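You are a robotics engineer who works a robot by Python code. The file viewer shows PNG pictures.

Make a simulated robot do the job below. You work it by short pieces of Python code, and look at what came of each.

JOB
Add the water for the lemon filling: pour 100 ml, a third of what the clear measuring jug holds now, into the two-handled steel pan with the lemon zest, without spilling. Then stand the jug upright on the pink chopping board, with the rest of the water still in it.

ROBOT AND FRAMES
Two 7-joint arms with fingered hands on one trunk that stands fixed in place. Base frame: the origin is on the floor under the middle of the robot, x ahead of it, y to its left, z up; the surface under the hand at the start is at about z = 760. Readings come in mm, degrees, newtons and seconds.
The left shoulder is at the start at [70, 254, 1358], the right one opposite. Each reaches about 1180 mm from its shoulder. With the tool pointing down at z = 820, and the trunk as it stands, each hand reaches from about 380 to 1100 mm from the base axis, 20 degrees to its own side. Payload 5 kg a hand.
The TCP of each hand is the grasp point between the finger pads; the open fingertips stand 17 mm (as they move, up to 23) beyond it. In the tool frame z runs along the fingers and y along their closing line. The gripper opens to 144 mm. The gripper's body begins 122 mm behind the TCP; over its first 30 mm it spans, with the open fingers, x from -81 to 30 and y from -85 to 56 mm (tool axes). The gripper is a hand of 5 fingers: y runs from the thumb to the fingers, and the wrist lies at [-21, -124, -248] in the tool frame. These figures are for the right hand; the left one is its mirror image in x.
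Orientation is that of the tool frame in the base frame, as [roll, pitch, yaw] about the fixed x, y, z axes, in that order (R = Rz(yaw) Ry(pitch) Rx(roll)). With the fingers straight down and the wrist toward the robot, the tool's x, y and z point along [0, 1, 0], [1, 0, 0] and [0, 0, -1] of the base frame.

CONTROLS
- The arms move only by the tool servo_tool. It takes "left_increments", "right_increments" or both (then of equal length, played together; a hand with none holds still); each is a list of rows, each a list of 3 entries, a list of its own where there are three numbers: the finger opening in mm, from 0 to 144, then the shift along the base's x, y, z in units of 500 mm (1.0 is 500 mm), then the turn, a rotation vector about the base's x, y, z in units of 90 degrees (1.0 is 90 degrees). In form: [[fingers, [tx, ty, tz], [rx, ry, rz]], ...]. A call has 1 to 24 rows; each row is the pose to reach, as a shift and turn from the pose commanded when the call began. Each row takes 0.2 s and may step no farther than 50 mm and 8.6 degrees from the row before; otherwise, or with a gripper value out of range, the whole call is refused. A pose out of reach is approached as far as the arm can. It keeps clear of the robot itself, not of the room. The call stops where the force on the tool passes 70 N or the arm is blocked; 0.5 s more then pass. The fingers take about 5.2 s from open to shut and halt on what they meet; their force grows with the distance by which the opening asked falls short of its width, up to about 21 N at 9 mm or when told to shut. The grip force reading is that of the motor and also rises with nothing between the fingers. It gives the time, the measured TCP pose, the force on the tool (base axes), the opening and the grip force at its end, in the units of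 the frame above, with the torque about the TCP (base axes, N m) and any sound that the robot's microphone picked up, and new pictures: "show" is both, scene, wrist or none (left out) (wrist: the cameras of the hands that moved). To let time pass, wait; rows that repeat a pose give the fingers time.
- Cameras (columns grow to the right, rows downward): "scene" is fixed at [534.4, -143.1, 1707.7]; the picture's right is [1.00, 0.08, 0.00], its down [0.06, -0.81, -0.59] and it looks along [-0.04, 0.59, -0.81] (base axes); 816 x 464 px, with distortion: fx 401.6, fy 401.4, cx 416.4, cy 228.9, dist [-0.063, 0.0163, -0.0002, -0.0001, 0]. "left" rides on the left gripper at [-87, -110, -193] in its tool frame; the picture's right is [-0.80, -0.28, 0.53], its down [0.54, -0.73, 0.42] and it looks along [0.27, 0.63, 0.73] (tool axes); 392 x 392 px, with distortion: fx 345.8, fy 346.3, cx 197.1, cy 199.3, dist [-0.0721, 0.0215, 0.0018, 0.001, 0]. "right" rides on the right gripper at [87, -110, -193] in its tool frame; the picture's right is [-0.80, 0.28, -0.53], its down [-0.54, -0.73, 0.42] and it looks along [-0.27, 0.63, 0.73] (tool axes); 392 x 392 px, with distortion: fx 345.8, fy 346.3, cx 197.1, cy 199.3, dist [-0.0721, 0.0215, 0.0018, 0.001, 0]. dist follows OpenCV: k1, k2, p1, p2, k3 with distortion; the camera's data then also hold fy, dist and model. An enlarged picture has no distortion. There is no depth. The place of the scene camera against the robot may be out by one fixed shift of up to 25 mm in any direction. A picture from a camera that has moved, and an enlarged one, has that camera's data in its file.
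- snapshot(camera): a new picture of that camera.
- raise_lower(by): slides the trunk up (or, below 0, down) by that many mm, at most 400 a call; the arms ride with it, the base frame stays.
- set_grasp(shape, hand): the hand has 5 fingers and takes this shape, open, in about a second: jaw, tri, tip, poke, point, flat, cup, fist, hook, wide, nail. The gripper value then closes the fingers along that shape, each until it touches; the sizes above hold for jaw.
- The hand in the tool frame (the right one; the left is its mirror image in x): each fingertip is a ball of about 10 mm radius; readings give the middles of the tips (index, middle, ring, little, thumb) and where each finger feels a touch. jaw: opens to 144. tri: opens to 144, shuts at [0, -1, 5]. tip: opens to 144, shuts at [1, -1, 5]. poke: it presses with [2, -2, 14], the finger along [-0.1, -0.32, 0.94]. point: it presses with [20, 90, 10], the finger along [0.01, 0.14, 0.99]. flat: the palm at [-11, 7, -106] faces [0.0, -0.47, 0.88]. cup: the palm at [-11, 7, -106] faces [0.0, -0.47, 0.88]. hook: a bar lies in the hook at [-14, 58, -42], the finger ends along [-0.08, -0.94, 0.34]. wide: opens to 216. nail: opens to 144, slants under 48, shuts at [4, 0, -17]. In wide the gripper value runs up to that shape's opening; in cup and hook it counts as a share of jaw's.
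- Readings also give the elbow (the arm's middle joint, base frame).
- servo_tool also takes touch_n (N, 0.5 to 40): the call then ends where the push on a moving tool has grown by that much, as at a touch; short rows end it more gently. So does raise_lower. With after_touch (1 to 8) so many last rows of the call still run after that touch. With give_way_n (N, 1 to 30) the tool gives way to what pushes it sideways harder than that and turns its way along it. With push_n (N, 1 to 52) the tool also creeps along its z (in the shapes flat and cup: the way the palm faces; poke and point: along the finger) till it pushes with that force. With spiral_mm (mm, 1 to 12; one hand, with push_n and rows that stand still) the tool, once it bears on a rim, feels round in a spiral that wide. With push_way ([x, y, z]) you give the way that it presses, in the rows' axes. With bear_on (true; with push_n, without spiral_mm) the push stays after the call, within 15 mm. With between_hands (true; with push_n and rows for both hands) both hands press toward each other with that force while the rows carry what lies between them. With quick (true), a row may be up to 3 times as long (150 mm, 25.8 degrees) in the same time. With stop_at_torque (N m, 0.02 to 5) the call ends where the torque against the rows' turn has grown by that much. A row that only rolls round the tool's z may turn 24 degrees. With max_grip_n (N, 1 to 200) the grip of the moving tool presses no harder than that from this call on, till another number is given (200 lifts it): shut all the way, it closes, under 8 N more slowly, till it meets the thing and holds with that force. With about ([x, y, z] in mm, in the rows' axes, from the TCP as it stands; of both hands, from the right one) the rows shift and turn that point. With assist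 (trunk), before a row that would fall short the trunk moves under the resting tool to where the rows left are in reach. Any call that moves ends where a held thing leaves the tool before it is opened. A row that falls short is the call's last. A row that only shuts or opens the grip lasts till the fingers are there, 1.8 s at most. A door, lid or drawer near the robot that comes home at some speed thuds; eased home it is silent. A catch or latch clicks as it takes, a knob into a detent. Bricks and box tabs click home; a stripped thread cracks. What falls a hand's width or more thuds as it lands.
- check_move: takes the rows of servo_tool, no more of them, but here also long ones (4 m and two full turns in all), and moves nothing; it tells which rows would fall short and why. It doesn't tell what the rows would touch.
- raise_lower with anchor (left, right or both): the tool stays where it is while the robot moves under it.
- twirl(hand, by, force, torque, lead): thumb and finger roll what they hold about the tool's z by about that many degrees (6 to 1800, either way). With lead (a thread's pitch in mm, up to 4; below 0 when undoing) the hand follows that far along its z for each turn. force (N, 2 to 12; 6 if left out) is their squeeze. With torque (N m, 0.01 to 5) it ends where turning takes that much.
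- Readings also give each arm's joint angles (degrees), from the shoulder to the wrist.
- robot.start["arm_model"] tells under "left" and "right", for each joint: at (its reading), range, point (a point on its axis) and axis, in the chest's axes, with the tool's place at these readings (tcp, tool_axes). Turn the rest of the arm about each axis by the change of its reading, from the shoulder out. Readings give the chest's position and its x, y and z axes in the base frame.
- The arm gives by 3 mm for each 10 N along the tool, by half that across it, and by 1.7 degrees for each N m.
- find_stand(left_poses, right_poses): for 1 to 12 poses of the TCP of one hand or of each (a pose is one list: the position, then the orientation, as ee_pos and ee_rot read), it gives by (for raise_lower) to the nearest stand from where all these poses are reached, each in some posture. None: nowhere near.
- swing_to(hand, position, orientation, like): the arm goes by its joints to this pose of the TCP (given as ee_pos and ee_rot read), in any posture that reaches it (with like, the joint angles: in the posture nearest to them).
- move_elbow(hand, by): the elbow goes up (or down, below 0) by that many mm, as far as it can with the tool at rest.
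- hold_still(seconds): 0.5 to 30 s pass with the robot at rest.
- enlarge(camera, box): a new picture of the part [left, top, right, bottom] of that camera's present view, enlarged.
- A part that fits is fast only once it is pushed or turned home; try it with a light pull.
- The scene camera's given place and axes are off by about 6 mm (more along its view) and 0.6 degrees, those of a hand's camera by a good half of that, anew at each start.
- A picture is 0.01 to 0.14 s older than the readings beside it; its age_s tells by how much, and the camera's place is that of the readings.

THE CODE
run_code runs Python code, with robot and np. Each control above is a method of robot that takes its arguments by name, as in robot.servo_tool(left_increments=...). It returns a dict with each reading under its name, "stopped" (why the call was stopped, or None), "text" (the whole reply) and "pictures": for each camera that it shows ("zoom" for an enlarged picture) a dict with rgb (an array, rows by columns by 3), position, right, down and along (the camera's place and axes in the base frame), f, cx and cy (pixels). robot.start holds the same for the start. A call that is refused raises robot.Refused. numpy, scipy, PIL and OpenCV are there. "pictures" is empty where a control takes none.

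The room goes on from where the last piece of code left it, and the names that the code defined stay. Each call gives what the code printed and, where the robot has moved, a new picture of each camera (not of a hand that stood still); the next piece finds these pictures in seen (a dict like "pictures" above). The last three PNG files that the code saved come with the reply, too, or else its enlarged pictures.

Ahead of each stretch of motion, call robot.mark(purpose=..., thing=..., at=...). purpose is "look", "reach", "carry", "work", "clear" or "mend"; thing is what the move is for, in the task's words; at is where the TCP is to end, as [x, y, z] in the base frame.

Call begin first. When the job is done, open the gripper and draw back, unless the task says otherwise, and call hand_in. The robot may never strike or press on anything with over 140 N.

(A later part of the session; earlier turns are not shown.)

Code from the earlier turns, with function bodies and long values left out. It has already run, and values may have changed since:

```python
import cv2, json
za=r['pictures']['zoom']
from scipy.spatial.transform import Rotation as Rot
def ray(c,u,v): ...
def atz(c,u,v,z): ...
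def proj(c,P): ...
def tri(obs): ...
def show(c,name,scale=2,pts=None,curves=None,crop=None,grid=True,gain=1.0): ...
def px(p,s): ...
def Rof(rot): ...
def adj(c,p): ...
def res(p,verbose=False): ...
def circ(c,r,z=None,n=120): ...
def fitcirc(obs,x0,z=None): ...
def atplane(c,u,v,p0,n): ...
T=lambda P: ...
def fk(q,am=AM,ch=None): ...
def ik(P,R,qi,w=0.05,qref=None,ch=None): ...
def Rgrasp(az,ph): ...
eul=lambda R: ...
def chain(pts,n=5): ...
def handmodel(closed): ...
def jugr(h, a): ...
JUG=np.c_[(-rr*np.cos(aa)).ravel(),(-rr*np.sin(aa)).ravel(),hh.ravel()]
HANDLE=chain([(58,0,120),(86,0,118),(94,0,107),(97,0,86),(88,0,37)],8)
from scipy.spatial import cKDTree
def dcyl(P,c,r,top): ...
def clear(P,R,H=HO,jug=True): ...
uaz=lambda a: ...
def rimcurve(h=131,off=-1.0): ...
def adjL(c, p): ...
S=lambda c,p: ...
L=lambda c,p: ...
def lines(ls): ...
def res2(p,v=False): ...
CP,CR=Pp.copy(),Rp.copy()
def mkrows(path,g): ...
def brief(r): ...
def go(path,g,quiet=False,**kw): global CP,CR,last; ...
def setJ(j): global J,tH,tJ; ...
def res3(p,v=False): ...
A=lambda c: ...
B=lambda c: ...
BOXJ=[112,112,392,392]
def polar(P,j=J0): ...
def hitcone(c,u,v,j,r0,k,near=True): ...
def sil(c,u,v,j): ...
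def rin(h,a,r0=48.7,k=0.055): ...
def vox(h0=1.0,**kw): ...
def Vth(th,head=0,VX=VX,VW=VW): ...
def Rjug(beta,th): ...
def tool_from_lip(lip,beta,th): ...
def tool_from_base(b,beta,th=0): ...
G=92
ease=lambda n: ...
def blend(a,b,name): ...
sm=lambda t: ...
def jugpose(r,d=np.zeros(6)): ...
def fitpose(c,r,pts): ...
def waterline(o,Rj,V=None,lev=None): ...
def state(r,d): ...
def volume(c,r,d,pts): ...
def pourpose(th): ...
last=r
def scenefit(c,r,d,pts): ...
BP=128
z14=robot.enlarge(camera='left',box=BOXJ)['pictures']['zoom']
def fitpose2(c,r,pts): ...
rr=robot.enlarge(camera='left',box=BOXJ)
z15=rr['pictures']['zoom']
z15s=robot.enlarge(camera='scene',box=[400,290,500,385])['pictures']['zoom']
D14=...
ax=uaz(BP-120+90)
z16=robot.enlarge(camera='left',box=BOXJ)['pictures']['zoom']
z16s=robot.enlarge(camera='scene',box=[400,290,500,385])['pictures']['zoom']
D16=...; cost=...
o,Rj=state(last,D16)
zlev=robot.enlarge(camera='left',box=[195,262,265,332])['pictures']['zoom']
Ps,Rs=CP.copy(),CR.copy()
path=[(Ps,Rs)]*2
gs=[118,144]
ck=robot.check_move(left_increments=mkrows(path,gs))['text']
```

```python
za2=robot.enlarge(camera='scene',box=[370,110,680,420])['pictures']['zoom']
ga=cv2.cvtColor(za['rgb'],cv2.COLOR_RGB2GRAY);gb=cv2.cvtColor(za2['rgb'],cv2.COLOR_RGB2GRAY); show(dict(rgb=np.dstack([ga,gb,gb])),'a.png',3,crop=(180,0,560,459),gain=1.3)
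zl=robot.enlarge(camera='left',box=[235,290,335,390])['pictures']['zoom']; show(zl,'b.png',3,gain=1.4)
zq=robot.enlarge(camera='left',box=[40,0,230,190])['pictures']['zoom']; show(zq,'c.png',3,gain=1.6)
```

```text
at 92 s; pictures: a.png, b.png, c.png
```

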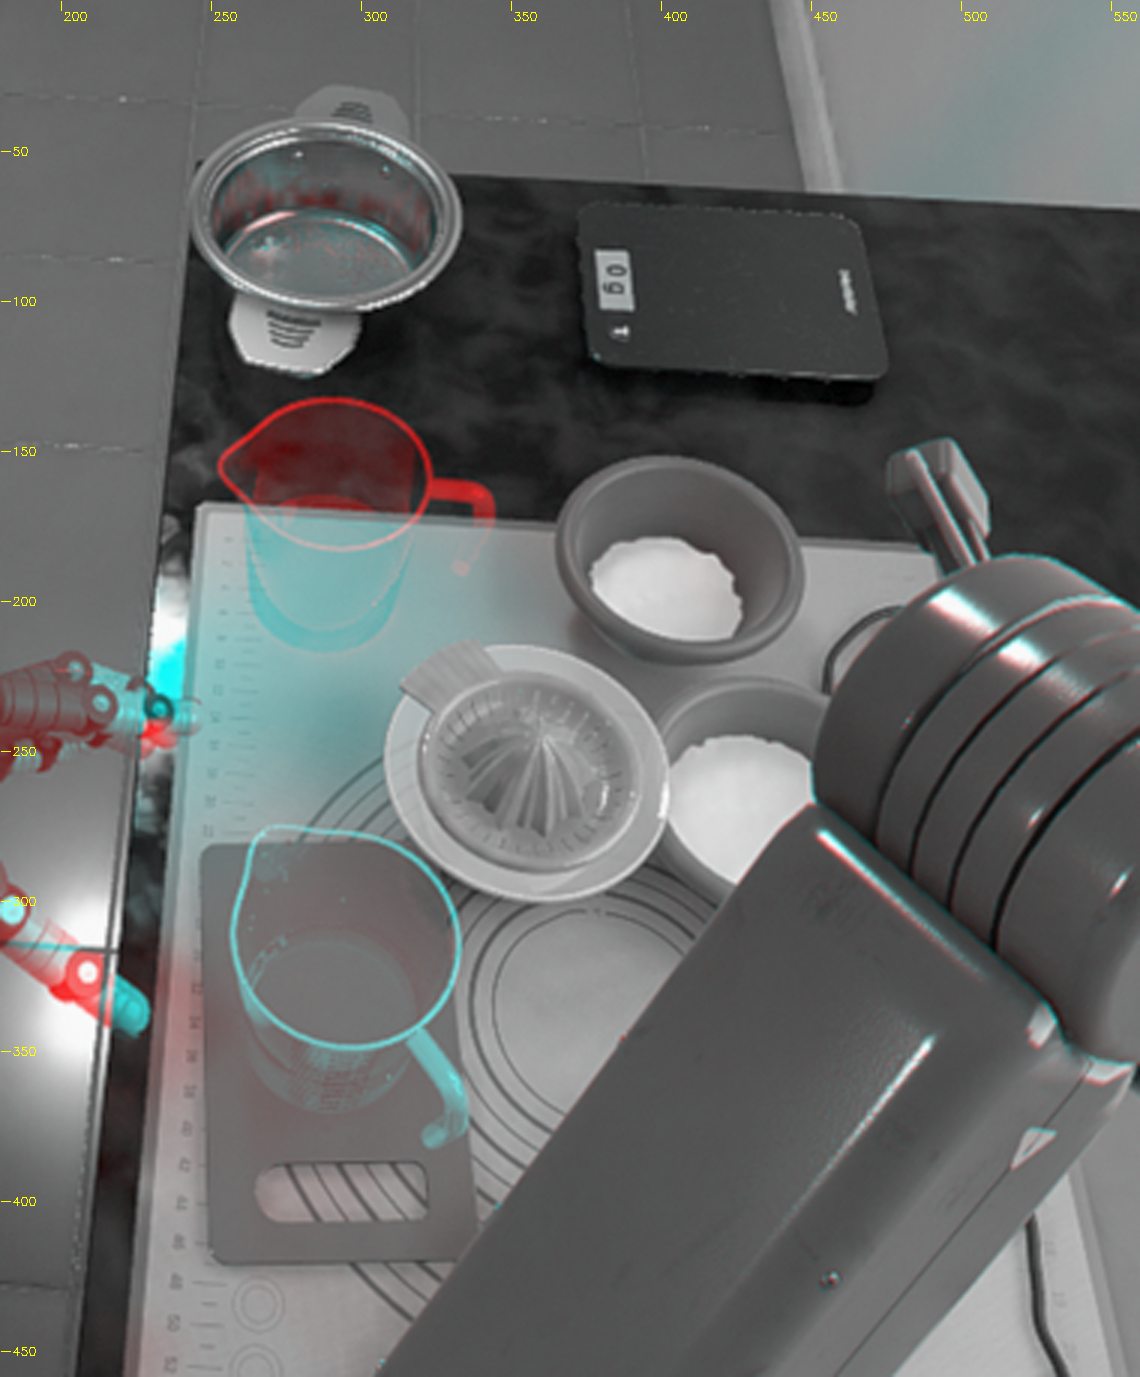

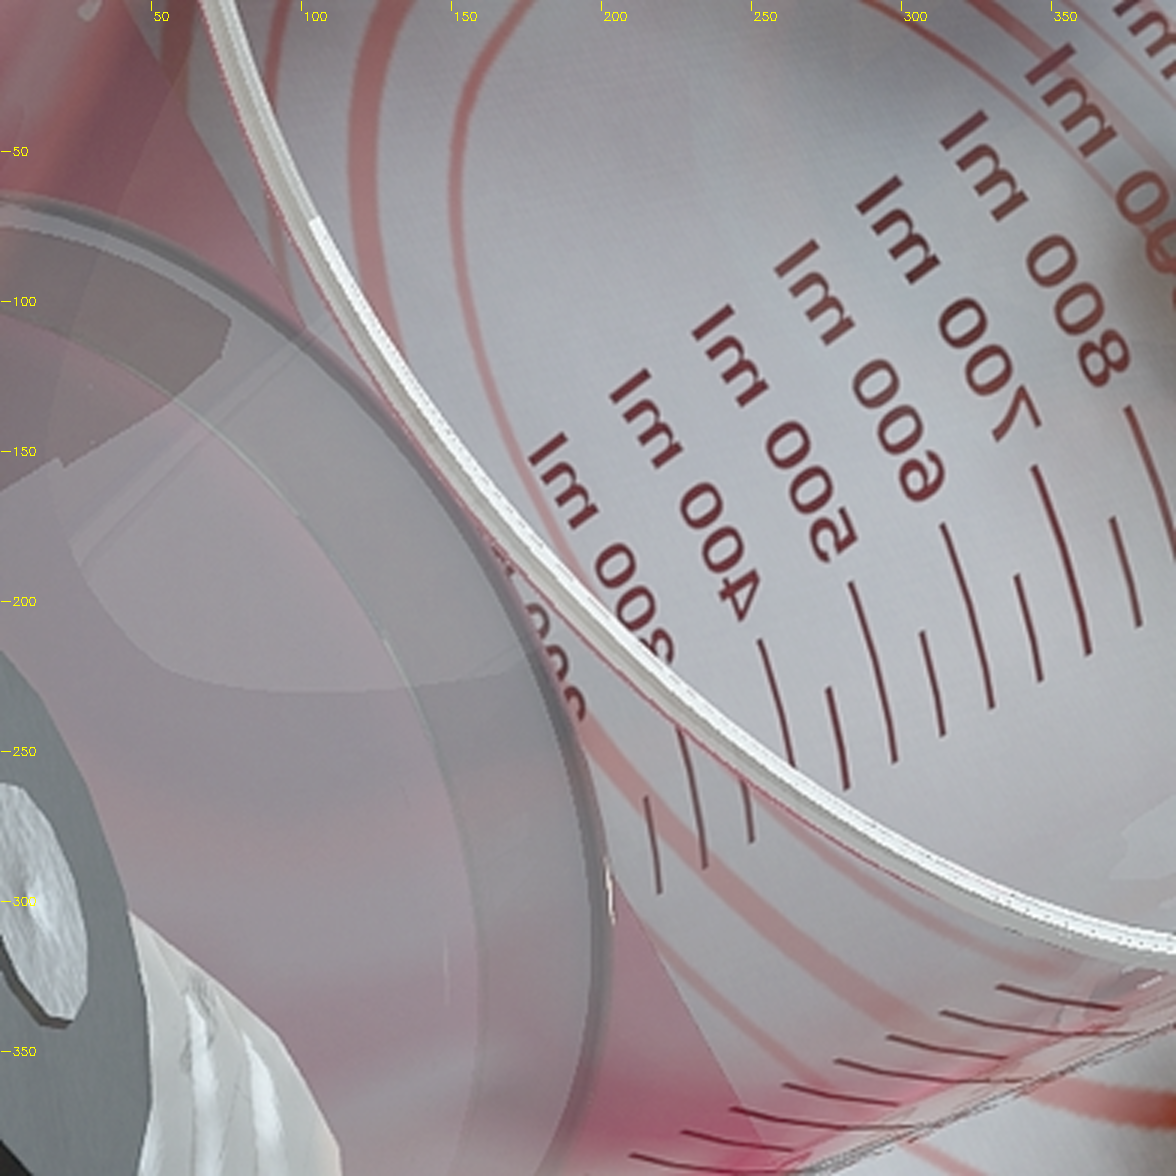

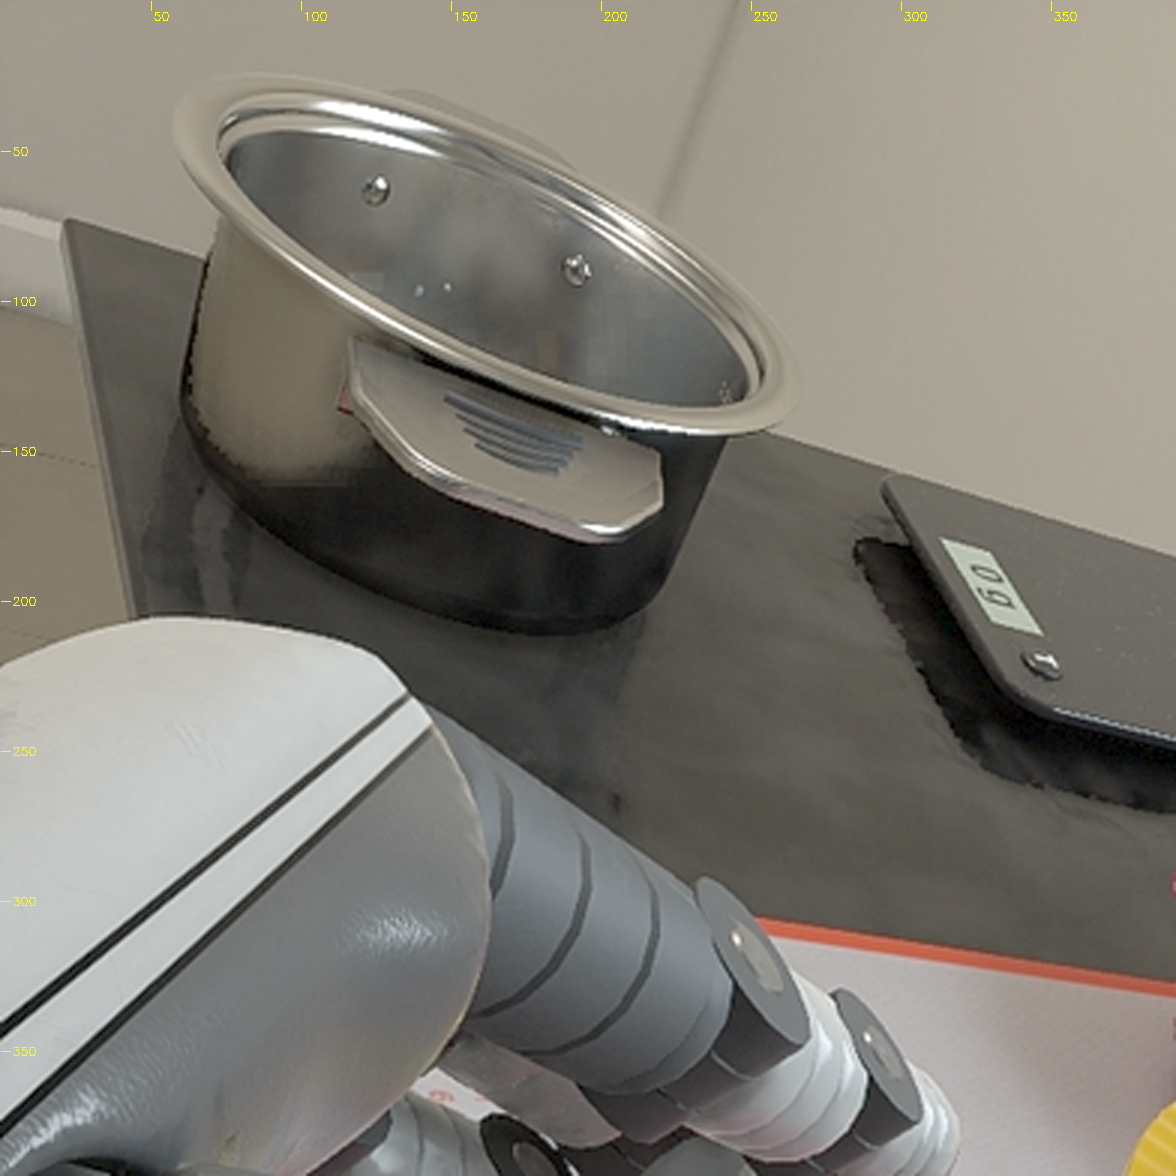

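Request:
hand_in()

```text
Handed in.
```

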